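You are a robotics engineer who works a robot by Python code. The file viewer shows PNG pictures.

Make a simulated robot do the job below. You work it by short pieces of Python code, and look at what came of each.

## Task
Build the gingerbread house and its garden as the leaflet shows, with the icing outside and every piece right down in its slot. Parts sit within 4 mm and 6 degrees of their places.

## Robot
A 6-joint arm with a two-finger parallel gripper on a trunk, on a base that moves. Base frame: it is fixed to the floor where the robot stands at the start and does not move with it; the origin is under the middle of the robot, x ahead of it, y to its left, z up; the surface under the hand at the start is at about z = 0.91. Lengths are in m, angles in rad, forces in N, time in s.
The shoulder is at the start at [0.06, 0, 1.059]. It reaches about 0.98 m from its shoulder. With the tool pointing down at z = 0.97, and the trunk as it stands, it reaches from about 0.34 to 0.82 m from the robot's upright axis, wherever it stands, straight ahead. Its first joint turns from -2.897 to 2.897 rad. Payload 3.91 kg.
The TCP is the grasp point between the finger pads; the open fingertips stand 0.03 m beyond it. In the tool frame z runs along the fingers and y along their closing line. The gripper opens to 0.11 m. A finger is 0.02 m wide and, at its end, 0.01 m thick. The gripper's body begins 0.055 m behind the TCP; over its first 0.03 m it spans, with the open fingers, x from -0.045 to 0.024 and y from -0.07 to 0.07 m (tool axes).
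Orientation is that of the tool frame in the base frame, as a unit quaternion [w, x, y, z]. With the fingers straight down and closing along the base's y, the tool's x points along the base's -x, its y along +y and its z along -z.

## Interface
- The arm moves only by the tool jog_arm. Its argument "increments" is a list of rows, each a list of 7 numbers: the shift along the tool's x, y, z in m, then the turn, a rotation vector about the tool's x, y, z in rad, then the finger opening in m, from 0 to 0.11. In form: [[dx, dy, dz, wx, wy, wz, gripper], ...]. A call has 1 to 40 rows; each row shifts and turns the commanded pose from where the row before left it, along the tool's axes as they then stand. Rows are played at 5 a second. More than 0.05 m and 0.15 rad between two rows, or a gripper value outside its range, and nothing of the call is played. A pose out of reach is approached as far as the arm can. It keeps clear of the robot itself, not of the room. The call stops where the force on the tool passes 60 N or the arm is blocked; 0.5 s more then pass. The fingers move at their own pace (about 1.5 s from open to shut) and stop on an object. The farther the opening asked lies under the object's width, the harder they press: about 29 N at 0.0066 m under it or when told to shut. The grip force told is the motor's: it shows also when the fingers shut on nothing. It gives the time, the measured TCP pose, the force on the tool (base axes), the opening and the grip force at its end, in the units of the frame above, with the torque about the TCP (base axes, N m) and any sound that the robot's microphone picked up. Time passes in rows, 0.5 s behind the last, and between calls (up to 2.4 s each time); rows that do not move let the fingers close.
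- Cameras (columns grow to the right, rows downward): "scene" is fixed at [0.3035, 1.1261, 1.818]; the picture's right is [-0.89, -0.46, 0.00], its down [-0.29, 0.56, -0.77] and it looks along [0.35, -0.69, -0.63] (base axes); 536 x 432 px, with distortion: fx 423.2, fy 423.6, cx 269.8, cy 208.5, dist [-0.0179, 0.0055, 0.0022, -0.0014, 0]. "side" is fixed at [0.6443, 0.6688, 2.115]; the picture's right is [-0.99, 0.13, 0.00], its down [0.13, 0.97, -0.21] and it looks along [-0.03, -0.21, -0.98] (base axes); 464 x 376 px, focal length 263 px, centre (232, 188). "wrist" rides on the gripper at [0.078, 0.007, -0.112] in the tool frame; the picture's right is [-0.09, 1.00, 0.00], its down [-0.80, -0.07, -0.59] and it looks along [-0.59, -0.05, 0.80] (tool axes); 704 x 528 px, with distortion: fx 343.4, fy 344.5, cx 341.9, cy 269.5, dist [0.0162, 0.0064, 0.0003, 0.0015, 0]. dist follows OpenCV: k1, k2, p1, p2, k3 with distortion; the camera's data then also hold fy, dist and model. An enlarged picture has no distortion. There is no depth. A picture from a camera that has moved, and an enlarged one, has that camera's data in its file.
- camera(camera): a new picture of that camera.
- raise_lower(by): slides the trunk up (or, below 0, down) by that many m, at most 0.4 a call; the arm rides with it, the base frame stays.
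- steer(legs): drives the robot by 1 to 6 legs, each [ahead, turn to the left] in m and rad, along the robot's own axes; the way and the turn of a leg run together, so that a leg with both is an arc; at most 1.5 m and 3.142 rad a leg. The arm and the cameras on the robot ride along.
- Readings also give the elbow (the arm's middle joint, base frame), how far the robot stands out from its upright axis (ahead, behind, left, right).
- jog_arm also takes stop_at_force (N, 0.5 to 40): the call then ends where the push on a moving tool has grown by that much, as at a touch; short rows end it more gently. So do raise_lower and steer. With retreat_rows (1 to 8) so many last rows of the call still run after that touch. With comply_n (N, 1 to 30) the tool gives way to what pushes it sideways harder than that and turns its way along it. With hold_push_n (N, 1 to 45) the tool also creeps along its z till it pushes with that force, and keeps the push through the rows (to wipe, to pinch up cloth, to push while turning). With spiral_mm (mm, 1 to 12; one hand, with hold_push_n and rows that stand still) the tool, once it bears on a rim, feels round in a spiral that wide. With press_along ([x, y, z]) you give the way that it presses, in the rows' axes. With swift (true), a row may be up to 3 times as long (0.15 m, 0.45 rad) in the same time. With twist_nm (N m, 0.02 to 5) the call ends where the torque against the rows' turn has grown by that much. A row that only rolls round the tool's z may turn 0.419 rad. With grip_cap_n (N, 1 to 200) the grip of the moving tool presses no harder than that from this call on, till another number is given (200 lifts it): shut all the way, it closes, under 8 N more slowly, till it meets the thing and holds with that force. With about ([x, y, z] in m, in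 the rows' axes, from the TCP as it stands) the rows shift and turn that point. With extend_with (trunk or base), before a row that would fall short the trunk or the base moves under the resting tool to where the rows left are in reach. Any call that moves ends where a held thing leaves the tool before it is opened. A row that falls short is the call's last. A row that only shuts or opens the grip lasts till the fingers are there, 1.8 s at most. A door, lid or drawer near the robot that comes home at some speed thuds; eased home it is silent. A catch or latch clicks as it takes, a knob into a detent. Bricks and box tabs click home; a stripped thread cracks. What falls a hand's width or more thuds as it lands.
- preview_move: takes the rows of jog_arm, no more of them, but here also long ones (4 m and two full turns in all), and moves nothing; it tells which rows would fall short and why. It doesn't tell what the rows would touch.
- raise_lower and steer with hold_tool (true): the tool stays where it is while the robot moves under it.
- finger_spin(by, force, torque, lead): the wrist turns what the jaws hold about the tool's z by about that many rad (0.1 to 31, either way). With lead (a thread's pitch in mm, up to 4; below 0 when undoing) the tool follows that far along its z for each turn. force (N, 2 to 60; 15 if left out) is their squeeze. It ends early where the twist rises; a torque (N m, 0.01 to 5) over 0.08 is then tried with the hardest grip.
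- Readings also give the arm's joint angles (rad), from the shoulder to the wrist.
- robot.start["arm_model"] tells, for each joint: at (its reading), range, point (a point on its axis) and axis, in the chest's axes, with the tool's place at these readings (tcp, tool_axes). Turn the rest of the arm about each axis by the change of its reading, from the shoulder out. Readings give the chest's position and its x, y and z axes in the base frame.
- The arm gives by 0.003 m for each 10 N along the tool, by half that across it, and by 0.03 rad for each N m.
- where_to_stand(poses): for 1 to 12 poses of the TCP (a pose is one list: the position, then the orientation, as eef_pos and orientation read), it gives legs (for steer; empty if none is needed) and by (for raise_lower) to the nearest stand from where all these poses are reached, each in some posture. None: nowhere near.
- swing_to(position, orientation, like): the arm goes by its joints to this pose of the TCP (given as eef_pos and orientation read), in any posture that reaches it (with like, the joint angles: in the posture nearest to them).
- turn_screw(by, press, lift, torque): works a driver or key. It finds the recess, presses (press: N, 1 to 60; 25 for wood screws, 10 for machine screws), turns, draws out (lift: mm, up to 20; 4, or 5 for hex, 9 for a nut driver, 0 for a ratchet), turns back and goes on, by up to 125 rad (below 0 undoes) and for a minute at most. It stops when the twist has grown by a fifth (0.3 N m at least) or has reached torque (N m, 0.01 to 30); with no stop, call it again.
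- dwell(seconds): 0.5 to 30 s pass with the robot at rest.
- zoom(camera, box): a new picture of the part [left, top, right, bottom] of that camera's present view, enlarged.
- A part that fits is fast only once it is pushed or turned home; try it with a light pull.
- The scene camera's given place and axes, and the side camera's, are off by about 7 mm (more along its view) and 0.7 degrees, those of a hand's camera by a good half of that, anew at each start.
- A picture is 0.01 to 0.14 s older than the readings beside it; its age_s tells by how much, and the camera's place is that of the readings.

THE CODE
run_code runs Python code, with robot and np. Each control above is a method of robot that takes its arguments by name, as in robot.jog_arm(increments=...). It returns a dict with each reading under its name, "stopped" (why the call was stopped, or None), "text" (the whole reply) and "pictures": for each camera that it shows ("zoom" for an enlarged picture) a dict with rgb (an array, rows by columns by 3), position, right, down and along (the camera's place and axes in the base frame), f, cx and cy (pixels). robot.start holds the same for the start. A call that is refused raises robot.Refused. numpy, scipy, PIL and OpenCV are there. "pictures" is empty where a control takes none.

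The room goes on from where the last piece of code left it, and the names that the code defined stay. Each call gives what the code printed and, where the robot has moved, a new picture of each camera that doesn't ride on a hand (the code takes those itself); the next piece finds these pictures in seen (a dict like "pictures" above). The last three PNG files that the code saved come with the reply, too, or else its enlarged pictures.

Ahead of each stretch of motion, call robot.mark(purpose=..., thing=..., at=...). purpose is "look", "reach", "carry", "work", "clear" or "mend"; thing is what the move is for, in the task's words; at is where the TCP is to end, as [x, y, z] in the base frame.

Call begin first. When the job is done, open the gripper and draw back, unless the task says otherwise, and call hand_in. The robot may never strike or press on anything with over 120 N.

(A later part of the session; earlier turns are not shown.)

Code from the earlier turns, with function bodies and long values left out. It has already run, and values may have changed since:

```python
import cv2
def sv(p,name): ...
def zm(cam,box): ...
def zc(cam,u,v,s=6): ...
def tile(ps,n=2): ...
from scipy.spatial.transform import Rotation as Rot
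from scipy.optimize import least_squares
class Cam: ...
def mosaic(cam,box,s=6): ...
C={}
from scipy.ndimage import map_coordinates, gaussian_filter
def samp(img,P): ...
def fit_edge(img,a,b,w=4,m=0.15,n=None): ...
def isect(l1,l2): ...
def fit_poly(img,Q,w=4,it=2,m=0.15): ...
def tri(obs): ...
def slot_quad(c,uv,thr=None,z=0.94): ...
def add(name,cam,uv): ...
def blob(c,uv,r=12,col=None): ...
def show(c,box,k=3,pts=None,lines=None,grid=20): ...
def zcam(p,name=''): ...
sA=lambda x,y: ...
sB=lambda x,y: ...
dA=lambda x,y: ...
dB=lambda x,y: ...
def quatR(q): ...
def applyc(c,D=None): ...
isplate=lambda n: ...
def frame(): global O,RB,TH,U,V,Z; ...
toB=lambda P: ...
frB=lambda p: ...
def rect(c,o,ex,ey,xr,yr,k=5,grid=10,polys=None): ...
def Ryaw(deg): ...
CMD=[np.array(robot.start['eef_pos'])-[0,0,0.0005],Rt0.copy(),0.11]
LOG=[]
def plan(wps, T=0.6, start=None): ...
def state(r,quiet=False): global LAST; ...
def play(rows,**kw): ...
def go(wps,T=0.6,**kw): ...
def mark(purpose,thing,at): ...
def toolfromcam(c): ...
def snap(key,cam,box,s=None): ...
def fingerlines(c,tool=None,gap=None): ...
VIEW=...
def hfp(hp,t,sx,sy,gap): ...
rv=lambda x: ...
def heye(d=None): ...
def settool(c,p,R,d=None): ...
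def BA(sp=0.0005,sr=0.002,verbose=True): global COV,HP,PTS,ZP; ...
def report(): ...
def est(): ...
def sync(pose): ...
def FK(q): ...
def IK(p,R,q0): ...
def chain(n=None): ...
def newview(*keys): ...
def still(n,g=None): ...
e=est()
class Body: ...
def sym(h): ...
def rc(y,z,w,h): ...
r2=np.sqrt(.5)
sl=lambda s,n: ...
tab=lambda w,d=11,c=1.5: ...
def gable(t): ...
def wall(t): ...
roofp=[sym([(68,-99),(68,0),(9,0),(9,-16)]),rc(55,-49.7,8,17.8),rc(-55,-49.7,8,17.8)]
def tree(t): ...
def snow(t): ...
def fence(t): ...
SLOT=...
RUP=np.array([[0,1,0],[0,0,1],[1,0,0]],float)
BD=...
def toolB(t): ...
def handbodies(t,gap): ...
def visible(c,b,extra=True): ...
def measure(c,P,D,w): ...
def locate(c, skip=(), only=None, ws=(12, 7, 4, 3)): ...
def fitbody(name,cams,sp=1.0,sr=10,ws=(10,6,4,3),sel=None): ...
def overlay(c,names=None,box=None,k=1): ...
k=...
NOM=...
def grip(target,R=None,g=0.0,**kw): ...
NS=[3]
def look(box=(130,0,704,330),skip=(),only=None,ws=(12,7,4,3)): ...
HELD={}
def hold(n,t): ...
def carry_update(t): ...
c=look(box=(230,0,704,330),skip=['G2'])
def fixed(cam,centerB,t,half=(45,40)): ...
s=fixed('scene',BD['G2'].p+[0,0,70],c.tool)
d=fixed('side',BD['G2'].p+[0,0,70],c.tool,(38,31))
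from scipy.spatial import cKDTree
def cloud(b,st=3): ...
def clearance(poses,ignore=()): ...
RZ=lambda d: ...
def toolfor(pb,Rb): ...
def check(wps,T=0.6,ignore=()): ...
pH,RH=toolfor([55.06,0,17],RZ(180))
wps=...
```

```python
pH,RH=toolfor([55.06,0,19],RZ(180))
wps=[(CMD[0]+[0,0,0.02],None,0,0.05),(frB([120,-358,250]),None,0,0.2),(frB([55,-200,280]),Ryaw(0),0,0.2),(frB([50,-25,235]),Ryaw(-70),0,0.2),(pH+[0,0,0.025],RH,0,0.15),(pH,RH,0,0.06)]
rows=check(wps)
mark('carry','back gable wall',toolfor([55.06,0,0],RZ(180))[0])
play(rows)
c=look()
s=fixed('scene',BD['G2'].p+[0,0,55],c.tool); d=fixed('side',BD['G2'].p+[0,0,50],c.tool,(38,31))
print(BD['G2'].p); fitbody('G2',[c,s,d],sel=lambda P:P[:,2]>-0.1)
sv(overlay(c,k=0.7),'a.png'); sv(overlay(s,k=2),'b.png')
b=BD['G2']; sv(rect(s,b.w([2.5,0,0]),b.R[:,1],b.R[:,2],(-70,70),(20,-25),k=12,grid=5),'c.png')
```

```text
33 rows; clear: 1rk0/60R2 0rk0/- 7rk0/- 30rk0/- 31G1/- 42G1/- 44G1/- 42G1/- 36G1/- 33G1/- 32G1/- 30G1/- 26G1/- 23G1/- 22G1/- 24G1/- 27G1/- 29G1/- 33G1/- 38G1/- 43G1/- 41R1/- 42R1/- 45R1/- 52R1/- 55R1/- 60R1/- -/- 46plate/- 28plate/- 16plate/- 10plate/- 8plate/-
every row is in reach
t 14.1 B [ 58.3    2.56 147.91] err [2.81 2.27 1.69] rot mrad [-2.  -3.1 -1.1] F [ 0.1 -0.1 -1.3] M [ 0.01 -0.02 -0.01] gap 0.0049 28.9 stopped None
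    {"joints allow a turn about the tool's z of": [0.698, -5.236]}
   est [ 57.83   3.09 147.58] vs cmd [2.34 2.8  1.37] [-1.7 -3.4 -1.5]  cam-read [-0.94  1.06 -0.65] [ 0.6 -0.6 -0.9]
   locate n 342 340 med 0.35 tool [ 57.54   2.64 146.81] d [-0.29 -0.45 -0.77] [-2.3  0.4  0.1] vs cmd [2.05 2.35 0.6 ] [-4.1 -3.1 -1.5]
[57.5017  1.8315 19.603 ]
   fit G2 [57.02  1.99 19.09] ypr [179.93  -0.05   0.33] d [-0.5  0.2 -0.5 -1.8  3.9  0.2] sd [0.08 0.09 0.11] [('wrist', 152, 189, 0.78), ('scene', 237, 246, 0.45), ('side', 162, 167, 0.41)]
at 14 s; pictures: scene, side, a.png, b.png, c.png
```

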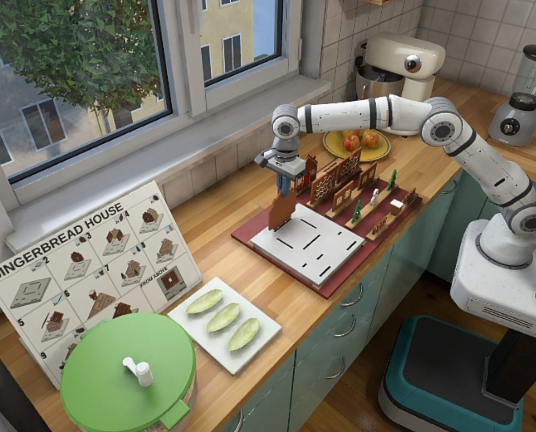

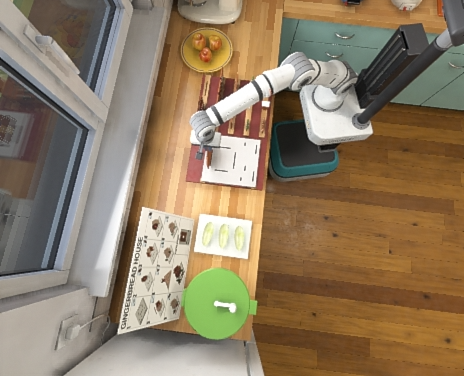

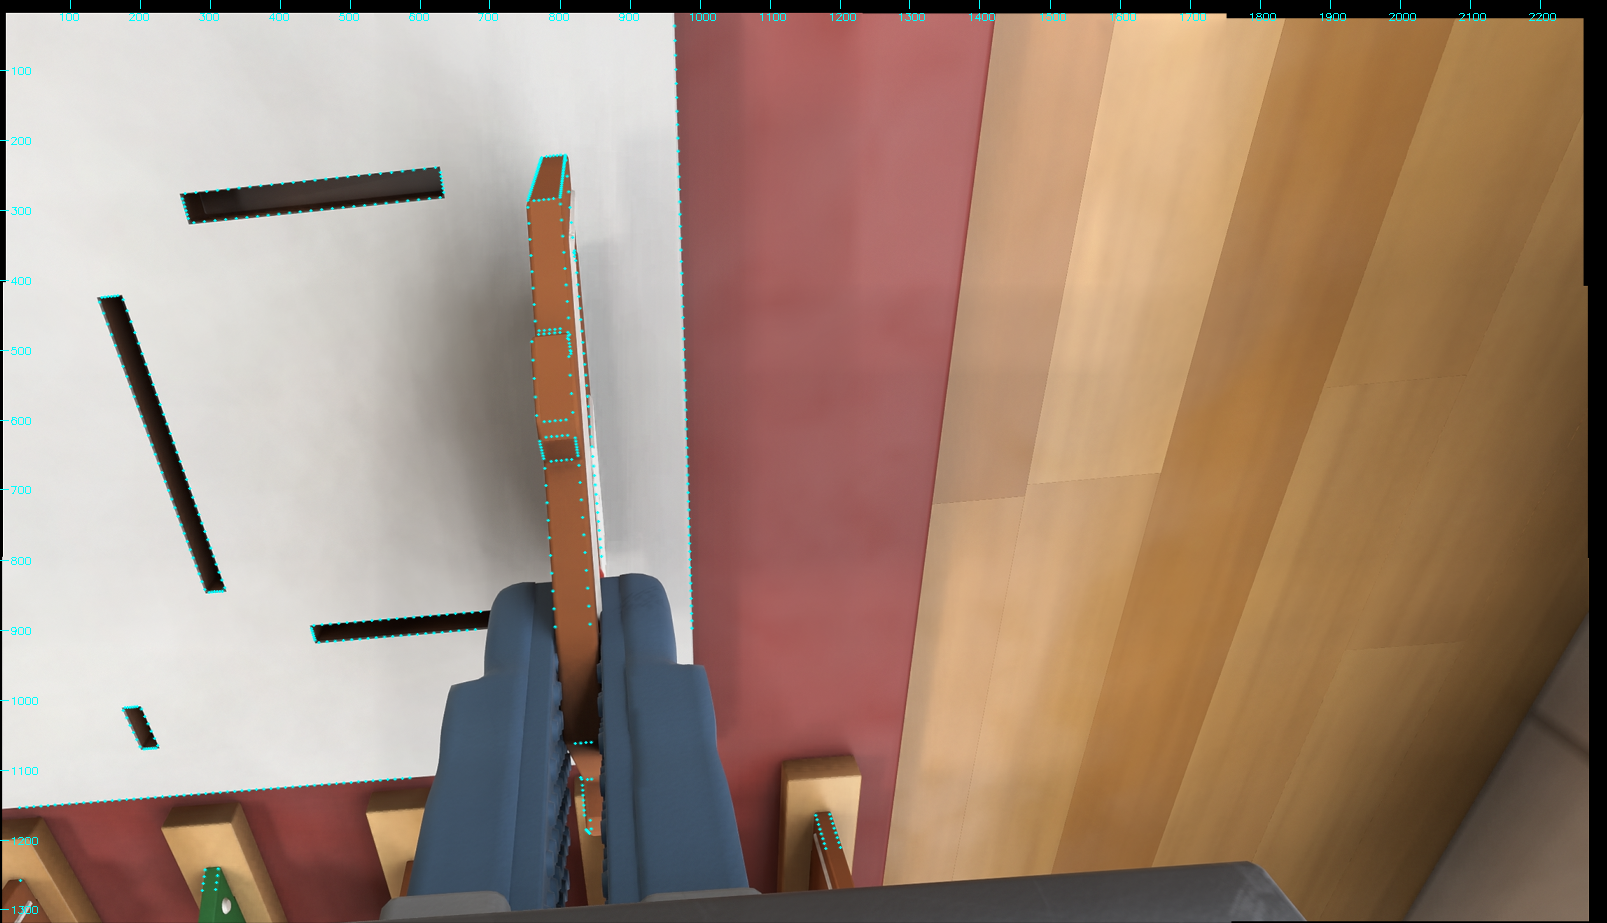

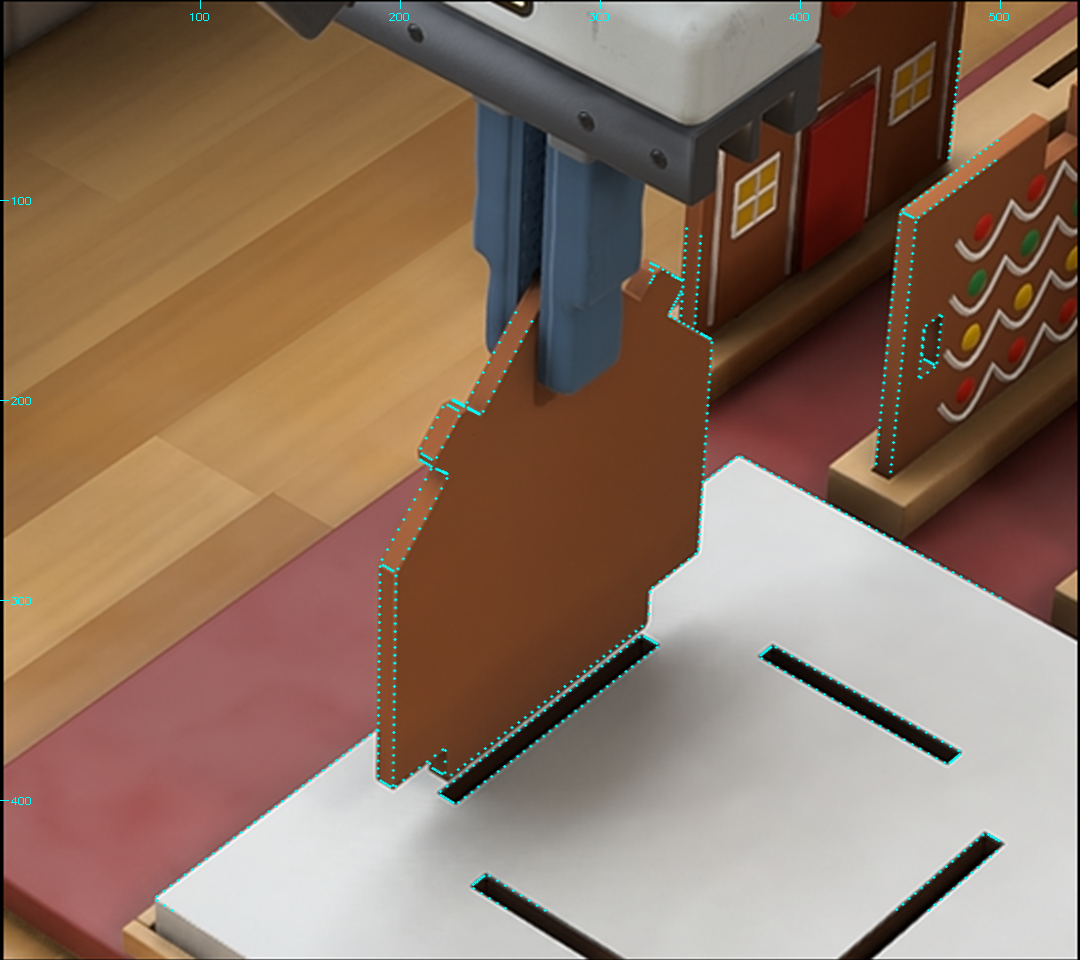

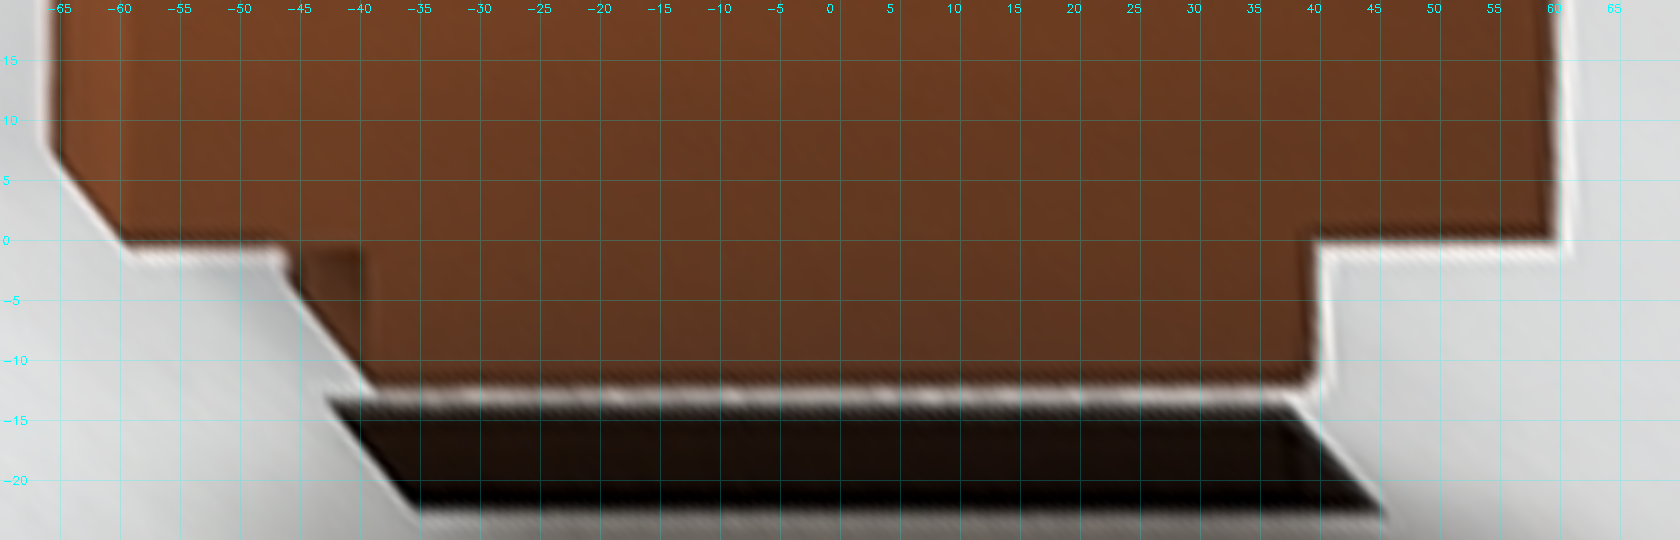

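```python
tab=lambda w,d=12,c=1.3:[(w/2-c,-d),(w/2,-d+c),(w/2,0)]
for n in ['G1','G2']: BD[n].set(gable(tab(79.6)))
for n in ['W1','W2']: BD[n].set(wall(tab(59.6)))
for n in ['T1','T2']: BD[n].set(tree(tab(15.6)))
for n in ['F1','F2']: BD[n].set(fence(tab(47.6)))
def snow(t): return [sym(t+[(15.7,0)]+[(20.8*np.cos(a),15+20.8*np.sin(a)) for a in np.radians([-20,0,20,40,65])]+[(13*np.cos(a),45.7+13*np.sin(a)) for a in np.radians([-30,-5,20,45,68,90])])]
BD['S'].set(snow(tab(25.6))); BD['S'].p[2]=-5
def survey(n,dz=45,box=(130,0,704,330),sp=1.0,sr=10,save=True,ws=(10,6,4,3)):
    global c,s,d
    c=look(box=box,skip=[n]); ce=BD[n].w([0,0,dz])
    s=fixed('scene',ce,c.tool,(44,36)); d=fixed('side',ce,c.tool,(38,31))
    print('   pred',BD[n].p.round(2)); fitbody(n,[c,s,d],sp=sp,sr=sr,ws=ws)
    if n in HELD: hold(n,c.tool)
    sync(c.tool)
    if save: sv(np.vstack([cv2.resize(overlay(c),(1400,int(1400*c.img.shape[0]/c.img.shape[1])),interpolation=cv2.INTER_AREA),tile([overlay(s,k=700/s.img.shape[1]+1e-6),overlay(d,k=700/d.img.shape[1]+1e-6)])]),'a.png')
hold('G2',c.tool); sync(c.tool)
go([(*toolfor([55.06,0,13.5],RZ(180)),0,0.02)],T=0.2)
survey('G2')
```

```text
held G2 [  0.13  -0.75 127.72] normal [ 0.0016 -1.     -0.0027] up [-0.0003  0.0027 -1.    ]
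t 15.1 B [ 53.89  -1.98 142.71] err [-1.58 -1.89  1.48] rot mrad [ 1.  -2.9 -0.9] F [0.8 0.3 0.6] M [-0.02  0.03 -0.05] gap 0.0049 29.2 stopped None
    {"joints allow a turn about the tool's z of": [0.698, -5.236]}
   est [ 54.44  -1.9  142.48] vs cmd [-1.03 -1.81  1.26] [ 1.8 -4.9 -1.1]  cam-read [ 1.11  0.17 -0.45] [ 1.7 -4.  -0.5]
   locate n 369 359 med 0.28 tool [ 54.49  -1.54 140.98] d [ 0.05  0.36 -1.5 ] [-1.1 -0.7  0.4] vs cmd [-0.98 -1.45 -0.25] [ 0.8 -5.7 -0.8]
   pred [54.81 -1.35 13.25]
   fit G2 [54.44 -1.3  12.61] ypr [179.89   0.03  -0.32] d [-0.4  0.1 -0.6  4.9  5.1 -1.1] sd [0.06 0.1  0.12] [('wrist', 188, 224, 0.96), ('scene', 275, 285, 0.45), ('side', 196, 201, 0.57)]
   held G2 [  0.18  -1.12 128.37] normal [ 0.0027 -1.     -0.0078] up [-0.0051  0.0077 -1.    ]
at 15 s; pictures: scene, side, a.png
```

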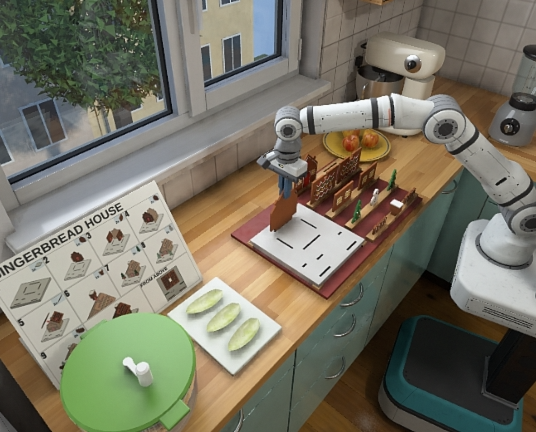

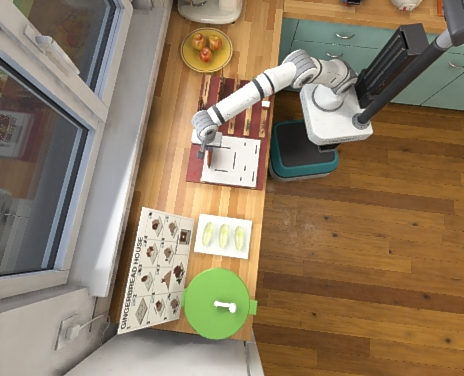

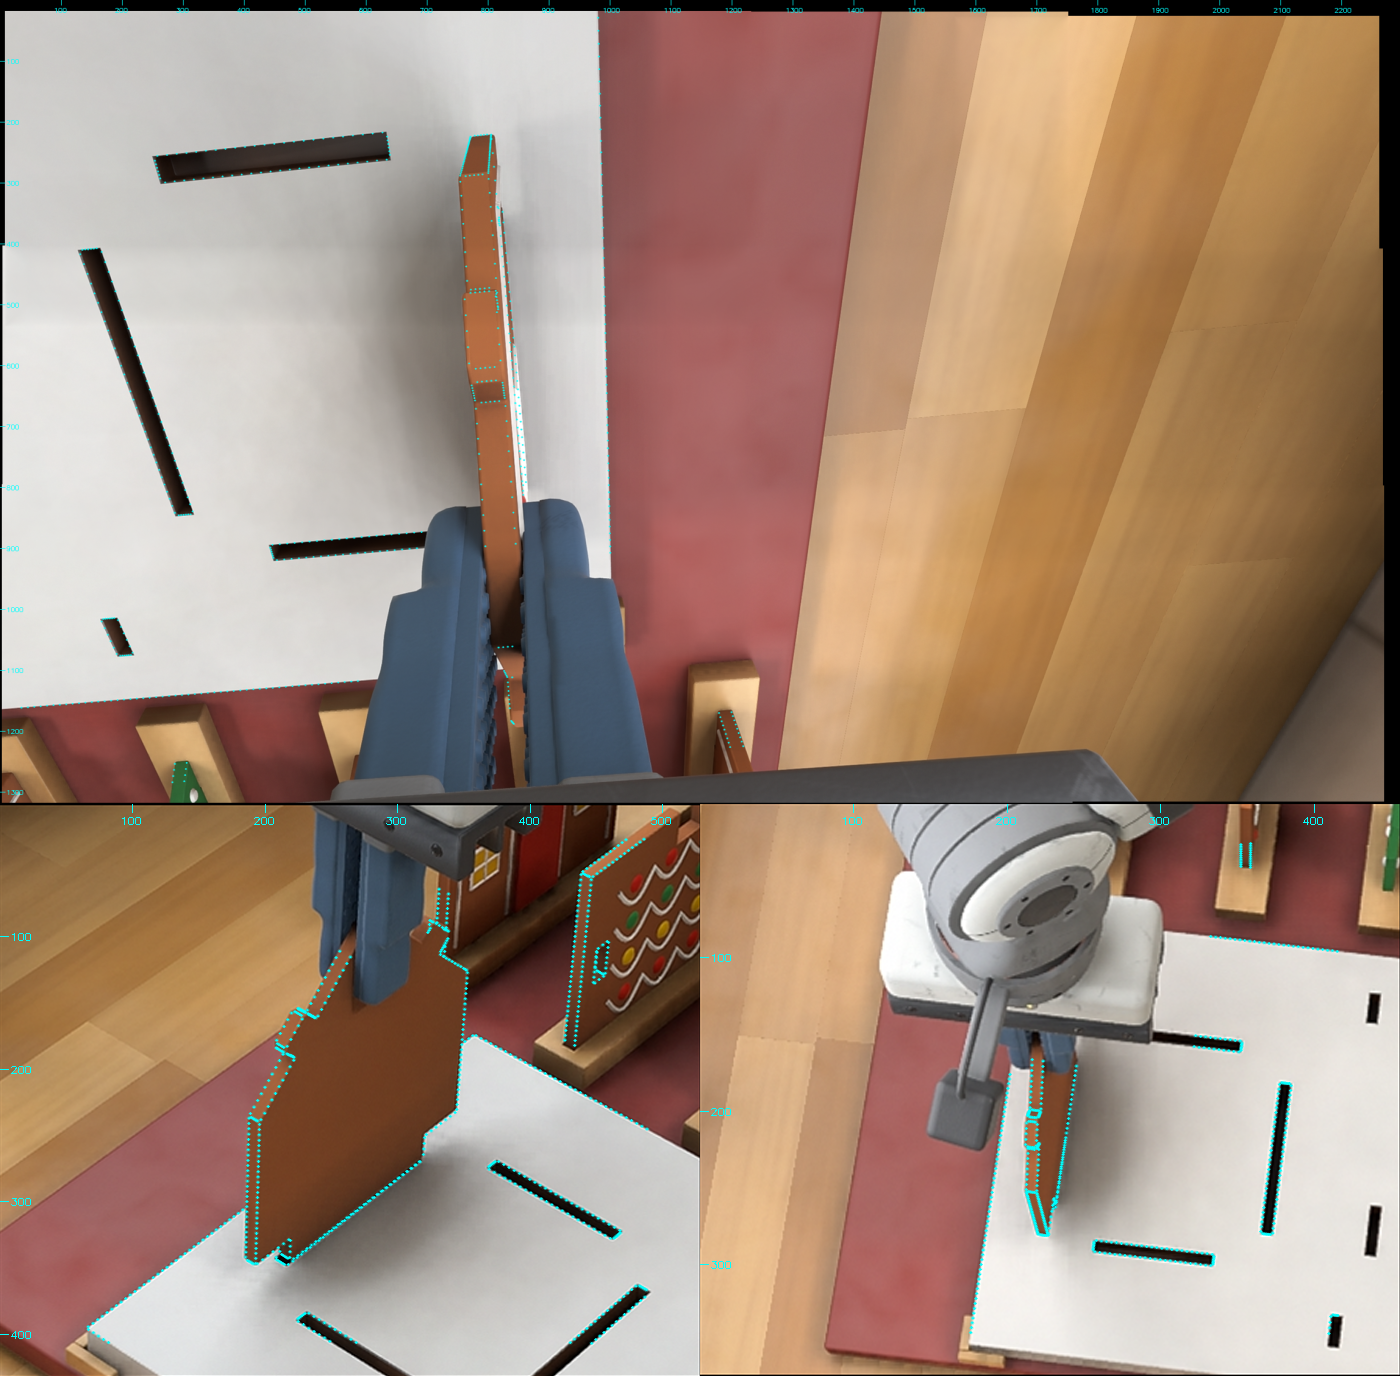

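```python
print([k for k in C if k[0]=='w'])
a,b_,c_=C['w4'],C['w5'],C['w6']
ims=[show(a,[320,200,500,1120],1.6,grid=50),show(b_,[720,200,900,1120],1.6,grid=50),show(c_,[720,200,900,1120],1.6,grid=50)]
keep=dict(HELD); HELD['G2']=(np.array([0,0,127.3]),np.array([[0,-1,0],[-1,0,0],[0,0,-1.]])); carry_update(c.tool); print(BD['G2'].p)
ims.append(overlay(c,['G2'],[720,200,900,1120],1.6))
sv(np.hstack(ims),'a.png')
def around(c,P,r=60,k=6,names=None):
    uv=c.proj(frB(P)).astype(int); box=[uv[0]-r,uv[1]-r,uv[0]+r,uv[1]+r]
    return overlay(c,names,box,k) if names!=[] else show(c,box,k,grid=0)
o1=[around(s,[55,40,10],45,8),around(d,[55,30,20],45,8)]
HELD.update(keep); carry_update(c.tool)
o2=[around(s,[55,40,10],45,8),around(d,[55,30,20],45,8)]
sv(tile(o1+o2),'b.png')
```

```text
['w0', 'w1', 'w2', 'w3', 'w4', 'w5', 'w6']
[55.5542 -1.4776 13.6813]
at 15 s; pictures: a.png, b.png
```

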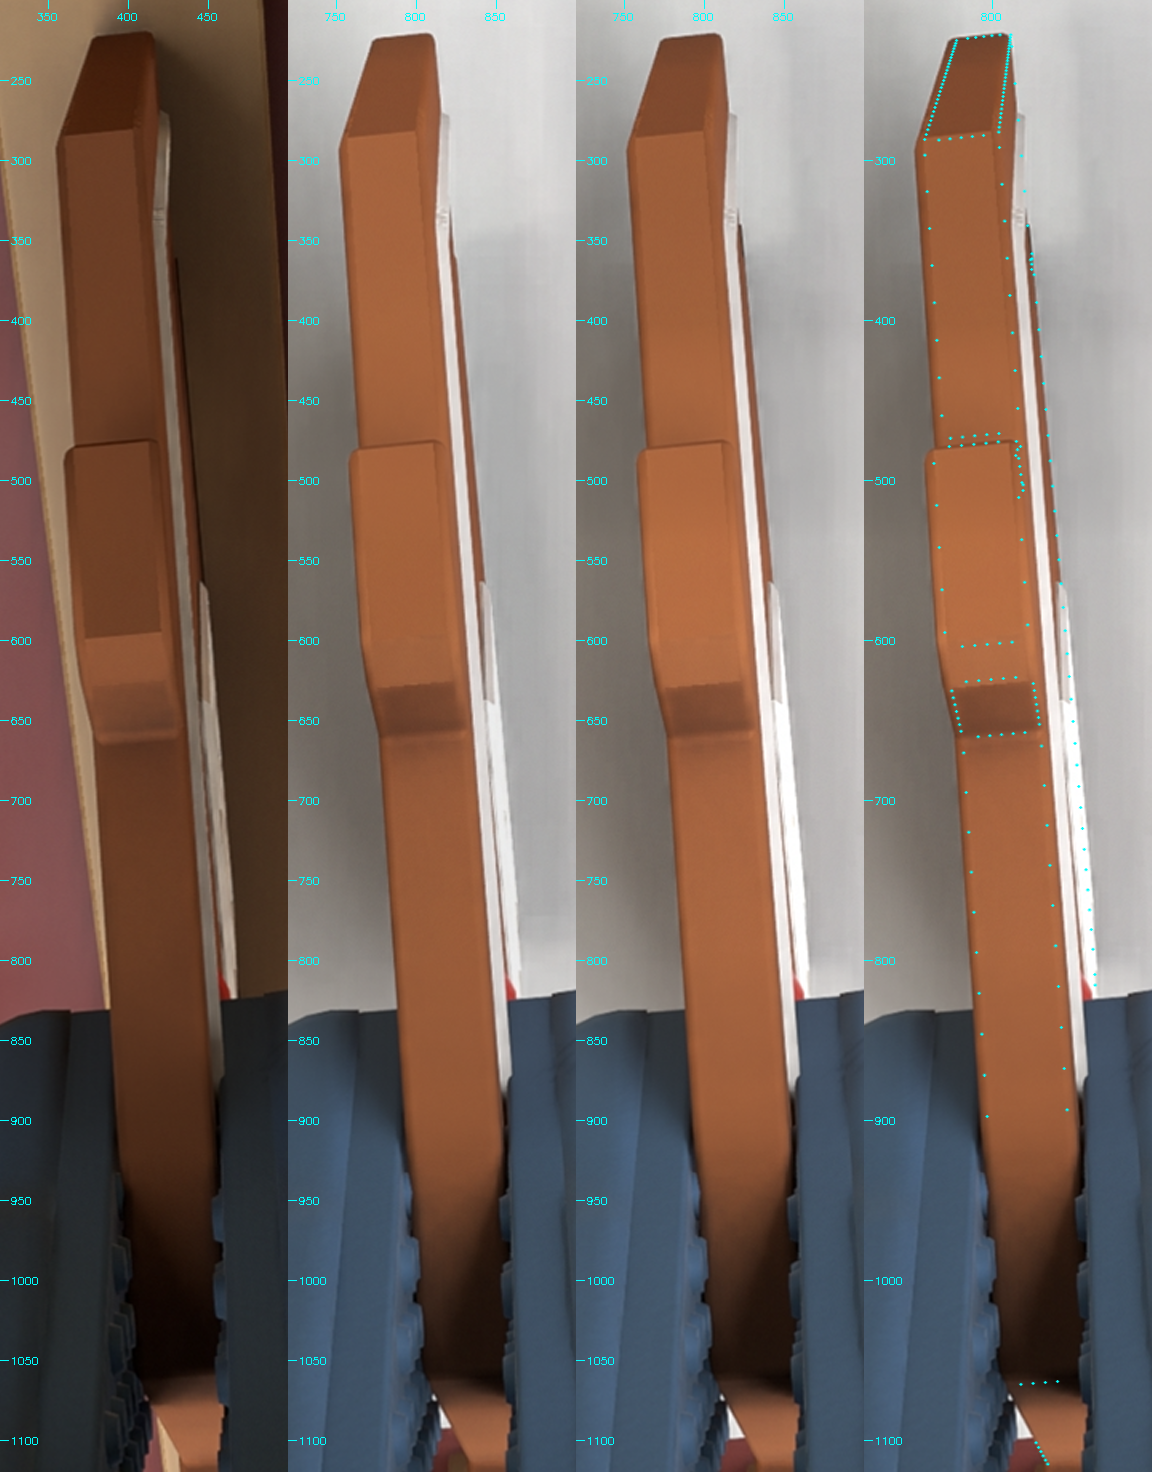

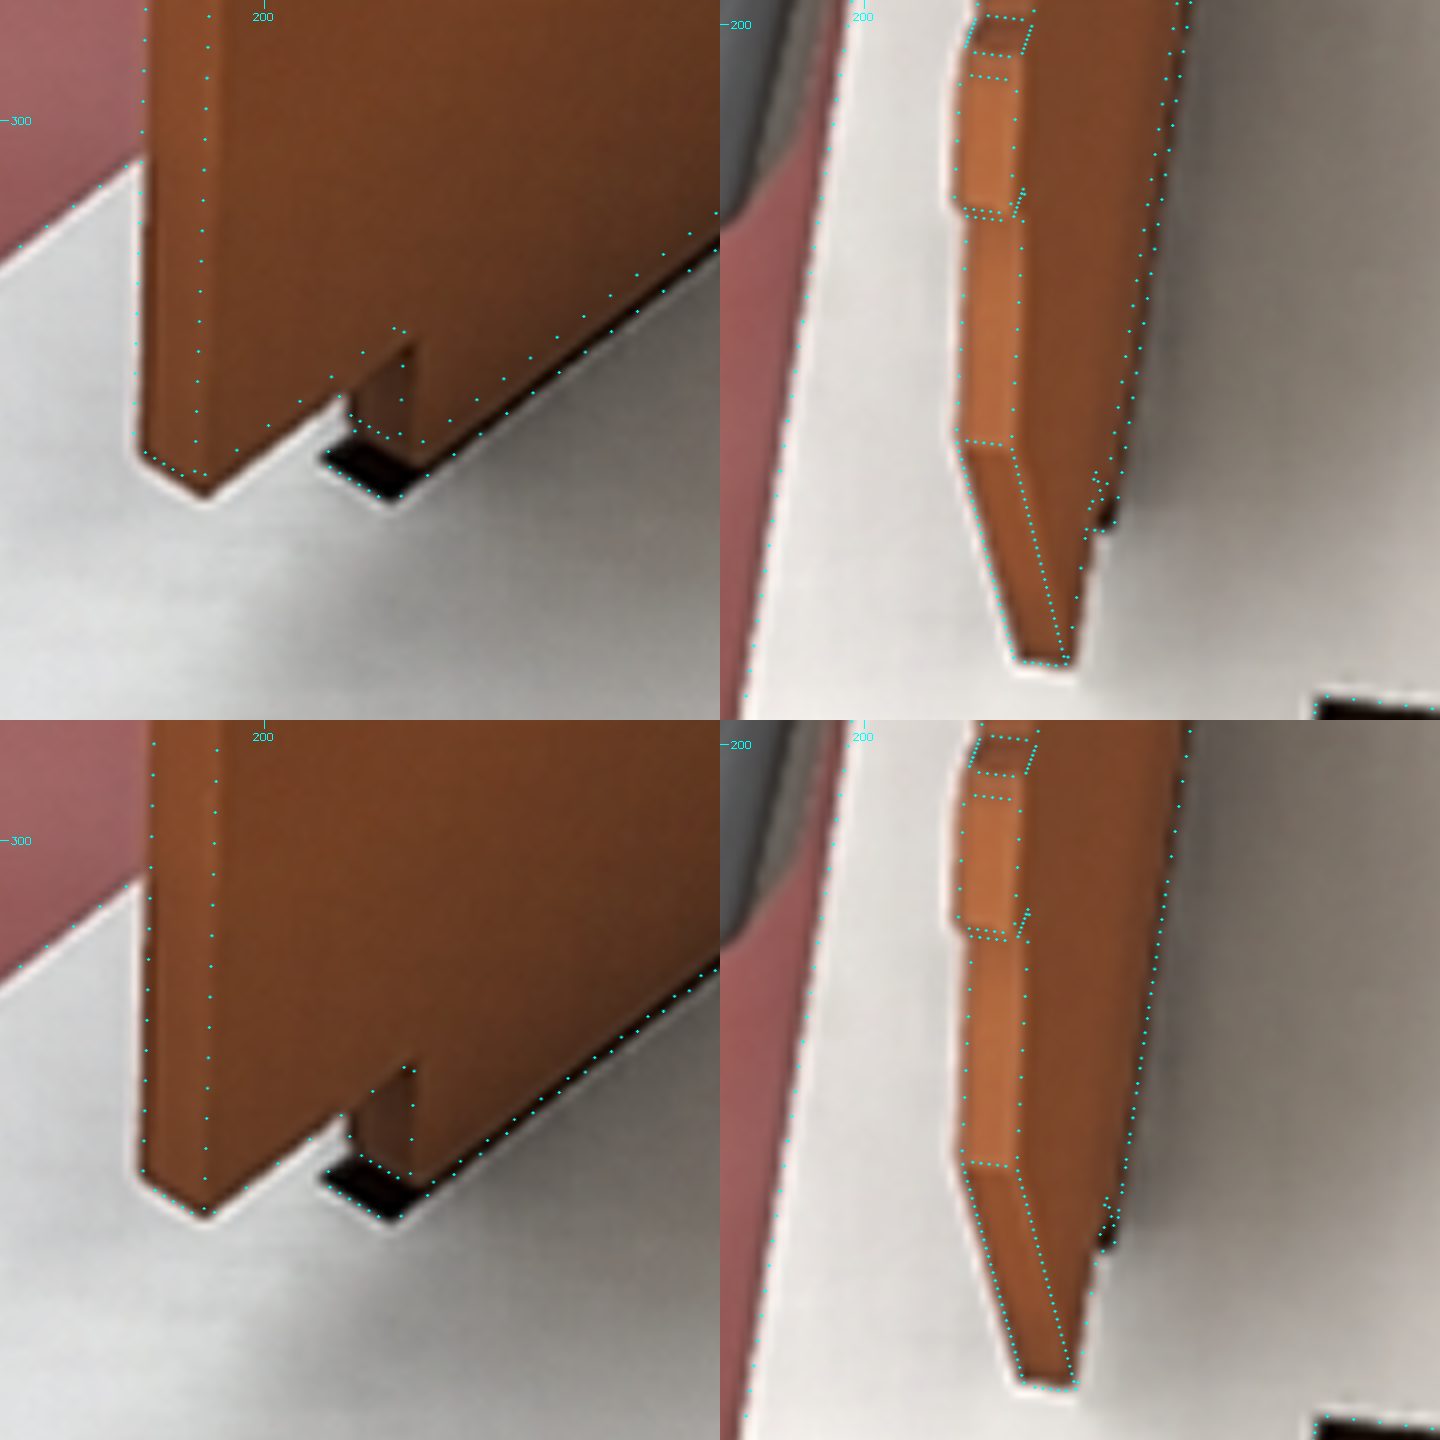

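```python
import inspect
for k in ['w5','w6']:
    cc=C[k]; v=newview(k); VIEW[v]['log']=cc.log; VIEW[v]['cmd']=cc.cmd
    for nm in ['front','sideL','treeR']:
        Q=fit_poly(cc.img,cc.proj([PTS[f'{nm}{i}'] for i in range(4)]),w=3,m=0.15)
        for i in range(4): add(f'{nm}{i}',k,Q[i])
cmdB=CMD[0].copy()
BA(verbose=False); print(heye()[0]); report()
```

```text
rms 0.4725586972655161 ZP 0.9414548490311904 HP [  9.7767  29.3171   0.6732  22.9286  25.1922  45.9353 -64.1925] sd pt [0.2669 0.3075 1.0596] sd wrist [0.0821 0.6179 0.8682 1.2416 0.6791 0.6104]
{'scene': array([-0.    ,  0.0079, -0.0015, -0.0187,  0.0114, -0.0085]), 'side': array([-0.0013, -0.0022,  0.0044,  0.0038,  0.0031, -0.0055]), 'wrist': array([ 0.0002, -0.0013,  0.0008, -0.0024,  0.0086,  0.0052])}
TH -14.413567736809348 O [0.6326 0.2727 0.9415]

view 0 [-217.44 -129.74  274.5 ] ('cam', array([-0.08, -0.04,  0.45]), array([-0.3, -0.9, -0.6])) ('read', array([-0.11,  0.07, -0.15]), array([ 1.6, -0.4, -0.5]))
view 1 [ 129.09 -357.87  174.25] ('cam', array([-0.53,  0.21,  0.14]), array([ 0.7, -1.5,  0.3])) ('read', array([ 0.23, -0.27,  0.31]), array([ 0.4,  1.4, -0. ]))
view 2 [ 127.42 -356.96  122.46] ('cam', array([-0.08, -0.03,  0.62]), array([ 0.7,  1.4, -0. ])) ('read', array([ 0.74,  0.17, -0.19]), array([-0.3, -1.2,  0.7]))
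view 3 [ 57.62   2.69 147.  ] ('cam', array([ 0.27, -0.94,  0.3 ]), array([-1.3,  0.8,  0.1])) ('read', array([-0.67,  0.12, -0.34]), array([-0.7,  0.2, -0.8]))
view 4 [ 54.56  -1.54 141.37] ('cam', array([-0.43,  0.26, -0.33]), array([-0.2,  0.8, -0.1])) ('read', array([ 0.68,  0.43, -0.78]), array([ 1.6, -3.2, -0.7]))
[ 0.0785  0.0072 -0.1106]
back [55.02 -0.   -0.  ] 5.91 80.53
front [-55.01  -0.01   0.01] 6.14 80.74
sideR [ -0.03 -56.99  -0.01] 60.56 5.92
sideL [ 0.02 57.    0.01] 60.82 6.21
treeR [-95.03 -86.02  -0.01] 6.1 16.67
snow [-108.01   31.98    0.  ] 5.94 26.6
treeL [-95.    86.     0.01] 5.93 16.51
fenceR [-150.    -65.99    0.  ] 5.96 48.53
fenceL [-150.06   65.94   -0.  ] 5.93 48.56
plate0 [-164.9 -114.6   -0. ]; plate1 [  84.8 -114.7   -0. ]; plate2 [ 84.8 114.9  -0. ]; plate3 [-165.   115.1    0. ]; G1apex [ 127.4 -208.2  124.2]; G1apexB [ 132.6 -208.4  124. ]; G1eL [ 127.2 -148.2   64.7]; G1bL [ 127.3 -148.8   -5. ]; G1eR [ 127.6 -267.7   64.1]; G2apex [ 127.3 -357.9  124.2]; G2eL [ 126.8 -297.3   65.2]; G2bL [ 127.1 -298.2   -4.8]; G2eR [ 127.3 -417.6   64. ]; R1tL [  52.  -139.6   82.9]; R1tR [  52.5 -275.5   81.7]; R1nR [  52.5 -216.    83.1]; R1nL [  52.6 -199.3   81.6]; R2tL [  52.2 -290.    81.7]; R2tR [  52.4 -425.3   81.9]; W1tL [ -22.7 -156.9   63.3]; W1tR [ -22.7 -258.7   63.1]; W2tL [ -22.6 -307.    63.3]; W2tR [ -22.8 -408.5   63.1]; W2bL [ -22.8 -307.    -4.8]; W2bR [ -22.9 -408.7   -5. ]; W1bL [ -22.9 -157.1   -4.8]; T1bL [ -97.8 -153.5   -5.2]; T1y [ -98.3 -177.9   54.7]; T1r [ -98.3 -178.    14. ]; T2bL [ -97.6 -373.    -5.3]; Snose [ -98.5 -282.6   38.9]; Sb3 [ -98.6 -282.7    5. ]; rk5L [-182.8 -132.9   -5.6]; rk5Lb [-157.2 -133.2   -7. ]; rk4L [-108.2 -132.9   -5. ]; rk4Lb [ -82.4 -133.2   -5.9]; matFR [-199.3 -436.7  -18.6];
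at 15 s; pictures: none, as the robot has not moved
```

```python
def prep(b,bev=0.6):
    N=np.zeros_like(b.P); out=np.abs(b.D[:,0])<0.5
    n=np.c_[np.zeros(len(b.P)),b.D[:,2],-b.D[:,1]]
    ij=np.round((b.P[:,1:]+0.6*n[:,1:]-b.lo)*8).astype(int); ins=b.mask[ij[:,1].clip(0,b.mask.shape[0]-1),ij[:,0].clip(0,b.mask.shape[1]-1)]>0
    n[ins]*=-1; N[out]=n[out]; b.N=N; b.out=out; b.bev=bev; return b
def edgepts(c,b):
    ok=visible(c,b); w=(toB(c.pos)-b.p)@b.R-b.P; w/=np.linalg.norm(w,axis=1,keepdims=True); sx=np.sign(b.P[:,0])
    a=sx*w[:,0]; cc=(b.N*w).sum(1); fa,fb,fc=a>0,a+cc>0,cc>0; P=b.P.copy(); W=np.ones(len(P))
    if b.bev:
        A=b.out&(fa!=fb); B=b.out&(fb!=fc); M=b.out&fa&fc
        P[A]-=b.bev*b.N[A]; P[B,0]-=b.bev*sx[B]; P[M]-=b.bev/2*b.N[M]; P[M,0]-=b.bev/2*sx[M]; W[M]=0.3
        ok&=~(b.out&~fa&~fc)
        iced=(sx<0)|getattr(b,'both',False)
        ok&=~(b.out&iced&fa&(a<0.08)&~fc); W[b.out&iced&fa&(a<0.08)&fc]=0.1
        W[~b.out]=0.6
    return P[ok],b.D[ok],W[ok]
SLOT=dict(back=(55,0,6.2,80.8),front=(-55,0,6.2,80.8),sideR=(0,-57,60.8,6.2),sideL=(0,57,60.8,6.2),treeR=(-95,-86,6.2,16.8),snow=(-108,32,6.2,26.8),treeL=(-95,86,6.2,16.8),fenceR=(-150,-66,6.2,48.8),fenceL=(-150,66,6.2,48.8))
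sl=lambda s,n:(s*r2+n*r2,129.7-s*r2+n*r2)
def gable(t): return [sym(t+[(59.7,0),(59.7,70),sl(57.8,0),sl(57.8,7.3),sl(56.3,8.8),sl(43.3,8.8),sl(41.8,7.3),sl(41.8,0),(0,129.7)])]
g2=(BD['G2'].p.copy(),BD['G2'].R.copy())
BD['plate']=Body([rc(-40,0,250,230)]+[rc(*v) for v in SLOT.values()],8,[0,0,-8],RUP); k=BD['plate'].P[:,0]>7.9; BD['plate'].P=BD['plate'].P[k]; BD['plate'].D=BD['plate'].D[k]; prep(BD['plate'],0)
for n,pl,p in [('G1',gable(tab(80)),(130,-208,-5)),('G2',gable(tab(80)),(130,-358,-5)),('R1',roofp,(55,-208,82)),('R2',roofp,(55,-358,82)),('W1',wall(tab(60)),(-20,-208,-5)),('W2',wall(tab(60)),(-20,-358,-5)),('T1',tree(tab(16)),(-95,-178,-5)),('T2',tree(tab(16)),(-95,-398,-5)),('S',snow(tab(26)),(-95,-283,-5)),('F1',fence(tab(48)),(-170,-188,-5)),('F2',fence(tab(48)),(-170,-383,-5))]:
    BD[n]=prep(Body(pl,2.7,p)); BD[n].both=n[0] in 'TSF'
def rob(e,s): return np.sign(e)*s*np.sqrt(np.log1p((e/s)**2))
def fitall(name,cams,sp=1.0,sr=10,ws=(12,7,4,3,2.5),held=False,movetool=True,only=None,quiet=False):
    """tool pose (from the wrist camera) and one body's pose, jointly"""
    cw=[c for c in cams if c.name=='wrist']; cw=cw[0] if (cw and movetool) else None
    b=BD[name] if name else None; x=np.zeros(12)
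    if cw: pt,Rt=getattr(cw,'prior',cw.tool); x[:3]=(cw.tool[0]-pt)*1000; x[3:6]=Rot.from_matrix(cw.tool[1]@Rt.T).as_rotvec()*1000
    if b: p0,R0=HELD[name] if held else (b.p.copy(),b.R.copy())
    sp=np.ones(3)*sp; sr=np.ones(3)*sr
    def setx(x):
        if cw: settool(cw,pt+x[:3]/1000,rv(x[3:6]/1000)@Rt)
        if b:
            b.p,b.R=p0+x[6:9],rv(x[9:]/1000)@R0
            if held: HELD[name]=(rv(x[9:]/1000)@(p0-[0,0,20])+[0,0,20]+x[6:9],b.R); carry_update(cw.tool)
    setx(x)
    for w in ws:
        M=[]
        if cw:
            for n,o in BD.items():
                if o.use and n!=name and n not in HELD and (only is None or n in only):
                    P,D,W=edgepts(cw,o)
                    if len(P)>1: m,nn,wt=measure(cw,o.w(P),D@o.R.T,w); M.append((cw,o,P,w,m,nn,wt*W*(1 if n=='plate' else 0.6),n))
        if b:
            for c in cams:
                P,D,W=edgepts(c,b); ww=w if c.name=='wrist' else max(w/2.5,1.5)
                if len(P)>1: m,nn,wt=measure(c,b.w(P),D@b.R.T,ww); M.append((c,b,P,ww,m,nn,wt*W,name))
        def res(x):
            setx(x); r=[x[:3]/0.5,x[3:6]/2,x[6:9]/sp,x[9:]/sr]
            for c,o,P,ww,m,nn,wt,_ in M: r.append(wt*rob(((c.proj(frB(o.w(P)))-m)*nn).sum(1),ww/3)/(2 if c.name=='wrist' else 1.3))
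            return np.concatenate(r)
        s=least_squares(res,x); x=s.x; setx(x)
    sd=np.sqrt(np.diag(np.linalg.inv(s.jac.T@s.jac)))
    st=' '.join(f"{c.name[:2]}:{n}:{int((wt>0).sum())}/{len(P)}:{np.median(np.abs(((c.proj(frB(o.w(P)))-m)*nn).sum(1)[wt>0])):.2f}" for c,o,P,ww,m,nn,wt,n in M if (wt>0).sum()>8)
    if quiet: return
    if cw: print('   tool',toB(cw.tool[0]).round(2),'d',(x[:3]@RB).round(2),(x[3:6]@RB).round(1),'vs cmd',((cw.tool[0]-CMD[0])@RB*1000).round(2),(Rot.from_matrix(cw.tool[1]@CMD[1].T).as_rotvec()@RB*1000).round(1))
    if b: print('   FIT',name,b.p.round(2),'ypr',Rot.from_matrix(b.R).as_euler('ZYX',degrees=True).round(2),'d',x[6:].round(1),'sd',sd[6:9].round(2))
    if held: print('   in hand',HELD[name][0].round(2),'normal',HELD[name][1][:,0].round(4),'up',HELD[name][1][:,2].round(4))
    print('     ',st)
for n in ['G1','G2','R1','R2','W1','W2','T1','T2','S','F1','F2']: fitall(n,[C[k] for k in ['scene0','side0','w0','w1','w2']],ws=(5,4,3),movetool=False,sp=0.5,sr=4)
BD['G2'].p,BD['G2'].R=g2
c=C['w6']; c.prior=c.tool
for q in (s,d): applyc(q)
for cams in ([s,d],):
    BD['G2'].p,BD['G2'].R=g2; fitall('G2',cams)
for cams in ([c],[c,s,d]):
    HELD['G2']=(np.array([0,0,127.3]),np.array([[0,-1,0],[-1,0,0],[0,0,-1.]])); fitall('G2',cams,sp=[1,.3,1],sr=[4,10,4],held=True)
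```

```text
FIT G1 [ 130.18 -208.18   -5.27] ypr [-0.19  0.13 -0.08] d [ 0.2 -0.2 -0.3 -1.4  2.3 -3.3] sd [0.16 0.23 0.17]
      sc:G1:257/263:0.54 si:G1:299/299:0.61 wr:G1:75/80:0.57 wr:G1:28/30:1.84
   FIT G2 [ 130.21 -357.98   -5.3 ] ypr [-0.19  0.02  0.01] d [ 0.2  0.  -0.3  0.1  0.4 -3.4] sd [0.1  0.13 0.12]
      sc:G2:255/261:0.50 si:G2:291/298:0.49 wr:G2:155/251:1.00 wr:G2:150/251:0.80
   FIT R1 [  55.22 -208.02   82.16] ypr [-0.1   0.13 -0.06] d [ 0.2 -0.   0.2 -1.   2.3 -1.8] sd [0.09 0.14 0.16]
      sc:R1:297/302:0.49 si:R1:271/291:0.47 wr:R1:62/62:0.71 wr:R1:45/47:0.49 wr:R1:74/75:1.62
   FIT R2 [  55.03 -357.66   82.43] ypr [-0.11 -0.01 -0.02] d [ 0.   0.3  0.4 -0.3 -0.2 -1.9] sd [0.04 0.05 0.1 ]
      sc:R2:283/296:0.39 si:R2:257/264:0.43 wr:R2:98/100:1.38 wr:R2:256/298:0.87 wr:R2:238/290:1.17
   FIT W1 [ -20.01 -208.23   -4.76] ypr [-0.29  0.17 -0.08] d [-0.  -0.2  0.2 -1.3  3.  -5.1] sd [0.15 0.16 0.12]
      sc:W1:170/171:0.55 si:W1:143/144:0.39 wr:W1:126/126:1.09 wr:W1:64/83:0.28 wr:W1:38/38:1.99
   FIT W2 [ -19.67 -357.96   -4.55] ypr [-0.25 -0.24 -0.  ] d [ 0.3  0.   0.5 -0.  -4.2 -4.4] sd [0.11 0.06 0.07]
      sc:W2:187/192:0.52 si:W2:148/149:0.32 wr:W2:92/100:2.02 wr:W2:144/192:0.87 wr:W2:141/192:0.56
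   FIT T1 [ -95.08 -177.87   -4.88] ypr [-0.12  0.06  0.12] d [-0.1  0.1  0.1  2.1  1.  -2. ] sd [0.12 0.14 0.19]
      sc:T1:122/130:0.48 si:T1:108/111:0.54 wr:T1:150/161:0.94 wr:T1:33/35:0.51
   FIT T2 [ -94.89 -397.85   -4.94] ypr [0.03 0.02 0.09] d [0.1 0.1 0.1 1.5 0.4 0.5] sd [0.13 0.08 0.12]
      sc:T2:65/69:0.39 si:T2:75/76:0.40 wr:T2:119/129:0.64 wr:T2:67/81:1.57
   FIT S [ -95.02 -282.95   -4.68] ypr [-0.69  0.06  0.01] d [ -0.    0.1   0.3   0.1   1.1 -12. ] sd [0.11 0.1  0.07]
      sc:S:177/182:0.44 si:S:145/145:0.40 wr:S:168/171:0.84 wr:S:156/180:0.96 wr:S:161/183:1.26
   FIT F1 [-169.96 -187.97   -5.31] ypr [-0.17  0.09 -0.02] d [ 0.   0.  -0.3 -0.4  1.6 -3. ] sd [0.12 0.11 0.11]
      sc:F1:133/134:0.31 si:F1:118/129:0.41 wr:F1:139/139:0.71 wr:F1:79/79:0.68
   FIT F2 [-169.99 -382.76   -5.27] ypr [-0.16  0.09 -0.01] d [ 0.   0.2 -0.3 -0.2  1.5 -2.9] sd [0.14 0.22 0.27]
      sc:F2:92/95:0.38 si:F2:122/129:0.30 wr:F2:137/139:0.32
   FIT G2 [54.23 -0.9  12.04] ypr [179.62  -0.3   -0.57] d [-0.2  0.4 -0.6  4.4  5.8 -4.7] sd [0.18 0.28 0.3 ]
      sc:G2:253/270:0.39 si:G2:187/191:0.37
   tool [ 54.56  -1.54 141.37] d [-0.  0. -0.] [-0.  0.  0.] vs cmd [ 0.07 -0.01  0.95] [ 1.8 -0.5 -0.8]
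   FIT G2 [55.68 -1.25 14.07] ypr [179.99   0.5   -0.13] d [-0. -0. -0.  0. -0. -0.] sd [0.18 0.09 0.54]
   in hand [ -0.   -0.  127.3] normal [-0. -1. -0.] up [ 0.  0. -1.]
      wr:plate:319/319:0.36 wr:G1:9/18:0.14 wr:G2:123/175:1.00
   tool [ 54.56  -1.54 141.37] d [-0. -0. -0.] [-0.  0.  0.] vs cmd [ 0.07 -0.01  0.95] [ 1.8 -0.5 -0.8]
   FIT G2 [55.68 -1.25 14.07] ypr [179.99   0.5   -0.13] d [-0. -0.  0.  0. -0. -0.] sd [0.14 0.07 0.32]
   in hand [ -0.   -0.  127.3] normal [-0. -1. -0.] up [ 0.  0. -1.]
      wr:plate:319/319:0.36 wr:G1:9/18:0.14 wr:G2:123/175:1.00 sc:G2:121/281:0.89 si:G2:186/202:0.57
at 15 s; pictures: none, as the robot has not moved
```

```python
_ls=least_squares
import scipy.optimize
def least_squares(f,x0,**kw):
    x0=np.array(x0,float); s=scipy.optimize.least_squares(lambda d:f(x0+d),np.zeros(len(x0)),**kw); s.x=s.x+x0; return s
def wsnap(box=(130,0,704,330)):
    e=est(); NS[0]+=1; c=mosaic('wrist',box,4); c.read=(np.array(LAST['eef_pos']),quatR(LAST['orientation'])); c.gap=LAST['finger_gap']; c.log=len(LOG); c.cmd=(CMD[0].copy(),CMD[1].copy()); C[f'w{NS[0]}']=c; settool(c,*e); c.prior=e
    return c
s_old,d_old,c_old=s,d,c
c=wsnap(); s=fixed('scene',[55,0,58],c.tool,(44,36)); d=fixed('side',[55,0,58],c.tool,(38,31))
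for cams in ([s_old,d_old],[s,d]):
    BD['G2'].p,BD['G2'].R=g2; fitall('G2',cams)
for cams in ([c_old],[c],[c,s,d]):
    HELD['G2']=(np.array([0,0,127.3]),np.array([[0,-1,0],[-1,0,0],[0,0,-1.]])); fitall('G2',cams,sp=[1,.3,1],sr=[4,10,4],held=True)
pl0=(BD['plate'].p.copy(),BD['plate'].R.copy())
for q in ([s],[d],[C['scene0']],[C['side0']]):
    fitall('plate',q,sp=[1,1,.001],sr=[.01,.01,3],ws=(5,4)); BD['plate'].p,BD['plate'].R=pl0
```

```text
est [ 54.44  -1.89 141.92] vs cmd [-0.05 -0.36  1.5 ] [ 1.1  0.7 -0.4]  cam-read [ 1.11  0.17 -0.45] [ 1.7 -4.  -0.5]
   FIT G2 [54.23 -0.9  12.04] ypr [179.62  -0.3   -0.57] d [-0.2  0.4 -0.6  4.4  5.8 -4.7] sd [0.18 0.28 0.3 ]
      sc:G2:253/270:0.39 si:G2:187/191:0.37
   FIT G2 [54.23 -0.9  12.03] ypr [179.62  -0.3   -0.57] d [-0.2  0.4 -0.6  4.4  5.8 -4.7] sd [0.18 0.28 0.3 ]
      sc:G2:252/269:0.39 si:G2:186/191:0.34
   tool [ 54.69  -1.19 141.14] d [ 0.13  0.36 -0.23] [-2.2  1.1  0.8] vs cmd [0.2  0.34 0.72] [-0.5  0.6  0. ]
   FIT G2 [55.1  -1.36 13.31] ypr [-179.78    0.27    0.07] d [-0.1 -0.3  0.5  2.9 -1.1 -3.1] sd [0.16 0.08 0.49]
   in hand [ -0.18  -0.57 127.83] normal [-0.0031 -1.     -0.0029] up [ 0.0011  0.0029 -1.    ]
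      wr:plate:340/352:0.30 wr:G1:15/20:0.43 wr:G2:139/174:0.42
   tool [ 54.71  -1.2  141.15] d [ 0.27  0.69 -0.77] [-1.4 -0.   0.4] vs cmd [0.22 0.33 0.74] [-0.4  0.7  0.1]
   FIT G2 [55.11 -1.36 13.32] ypr [-179.78    0.27    0.06] d [-0.1 -0.3  0.5  2.9 -1.1 -3.1] sd [0.16 0.07 0.49]
   in hand [ -0.18  -0.57 127.83] normal [-0.0031 -1.     -0.0029] up [ 0.0011  0.0029 -1.    ]
      wr:plate:339/351:0.32 wr:G1:13/18:0.47 wr:G2:142/174:0.49
   tool [ 54.83  -1.29 141.08] d [ 0.39  0.59 -0.84] [-1.   0.8  0. ] vs cmd [0.34 0.24 0.66] [ 0.1  1.5 -0.3]
   FIT G2 [54.65 -1.45 13.  ] ypr [179.87   0.05   0.03] d [-0.1 -0.4  0.8  5.9 -1.1  2.6] sd [0.1  0.06 0.19]
   in hand [ -0.23  -1.05 128.07] normal [ 0.0027 -1.     -0.0059] up [ 0.0011  0.0059 -1.    ]
      wr:plate:338/350:0.32 wr:G1:10/18:0.19 wr:G2:137/175:0.50 sc:G2:269/282:0.40 si:G2:197/202:0.46
solution.py:74: UserWarning: Gimbal lock detected. Setting third angle to zero since it is not possible to uniquely determine all angles.
   FIT plate [-0.16  0.04 -8.  ] ypr [-89.91 -90.     0.  ] d [-0.2  0.  -0.   0.   0.   1.6] sd [0.08 0.1  0.  ]
      sc:plate:238/238:0.18
   FIT plate [-0.09  0.13 -8.  ] ypr [-90.02 -90.     0.  ] d [-0.1  0.1 -0.   0.  -0.  -0.3] sd [0.1  0.13 0.  ]
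      si:plate:286/286:0.28
   FIT plate [ 0.03  0.07 -8.  ] ypr [-79.63 -90.   -10.35] d [ 0.   0.1 -0.   0.   0.   0.3] sd [0.04 0.05 0.  ]
      sc:plate:747/747:0.17
   FIT plate [ 0.01  0.09 -8.  ] ypr [-89.99 -90.     0.  ] d [ 0.   0.1 -0.   0.  -0.   0.1] sd [0.06 0.07 0.  ]
      si:plate:793/793:0.24
at 15 s; pictures: 186_zoom.png, 187_zoom.png, 188_zoom.png
```

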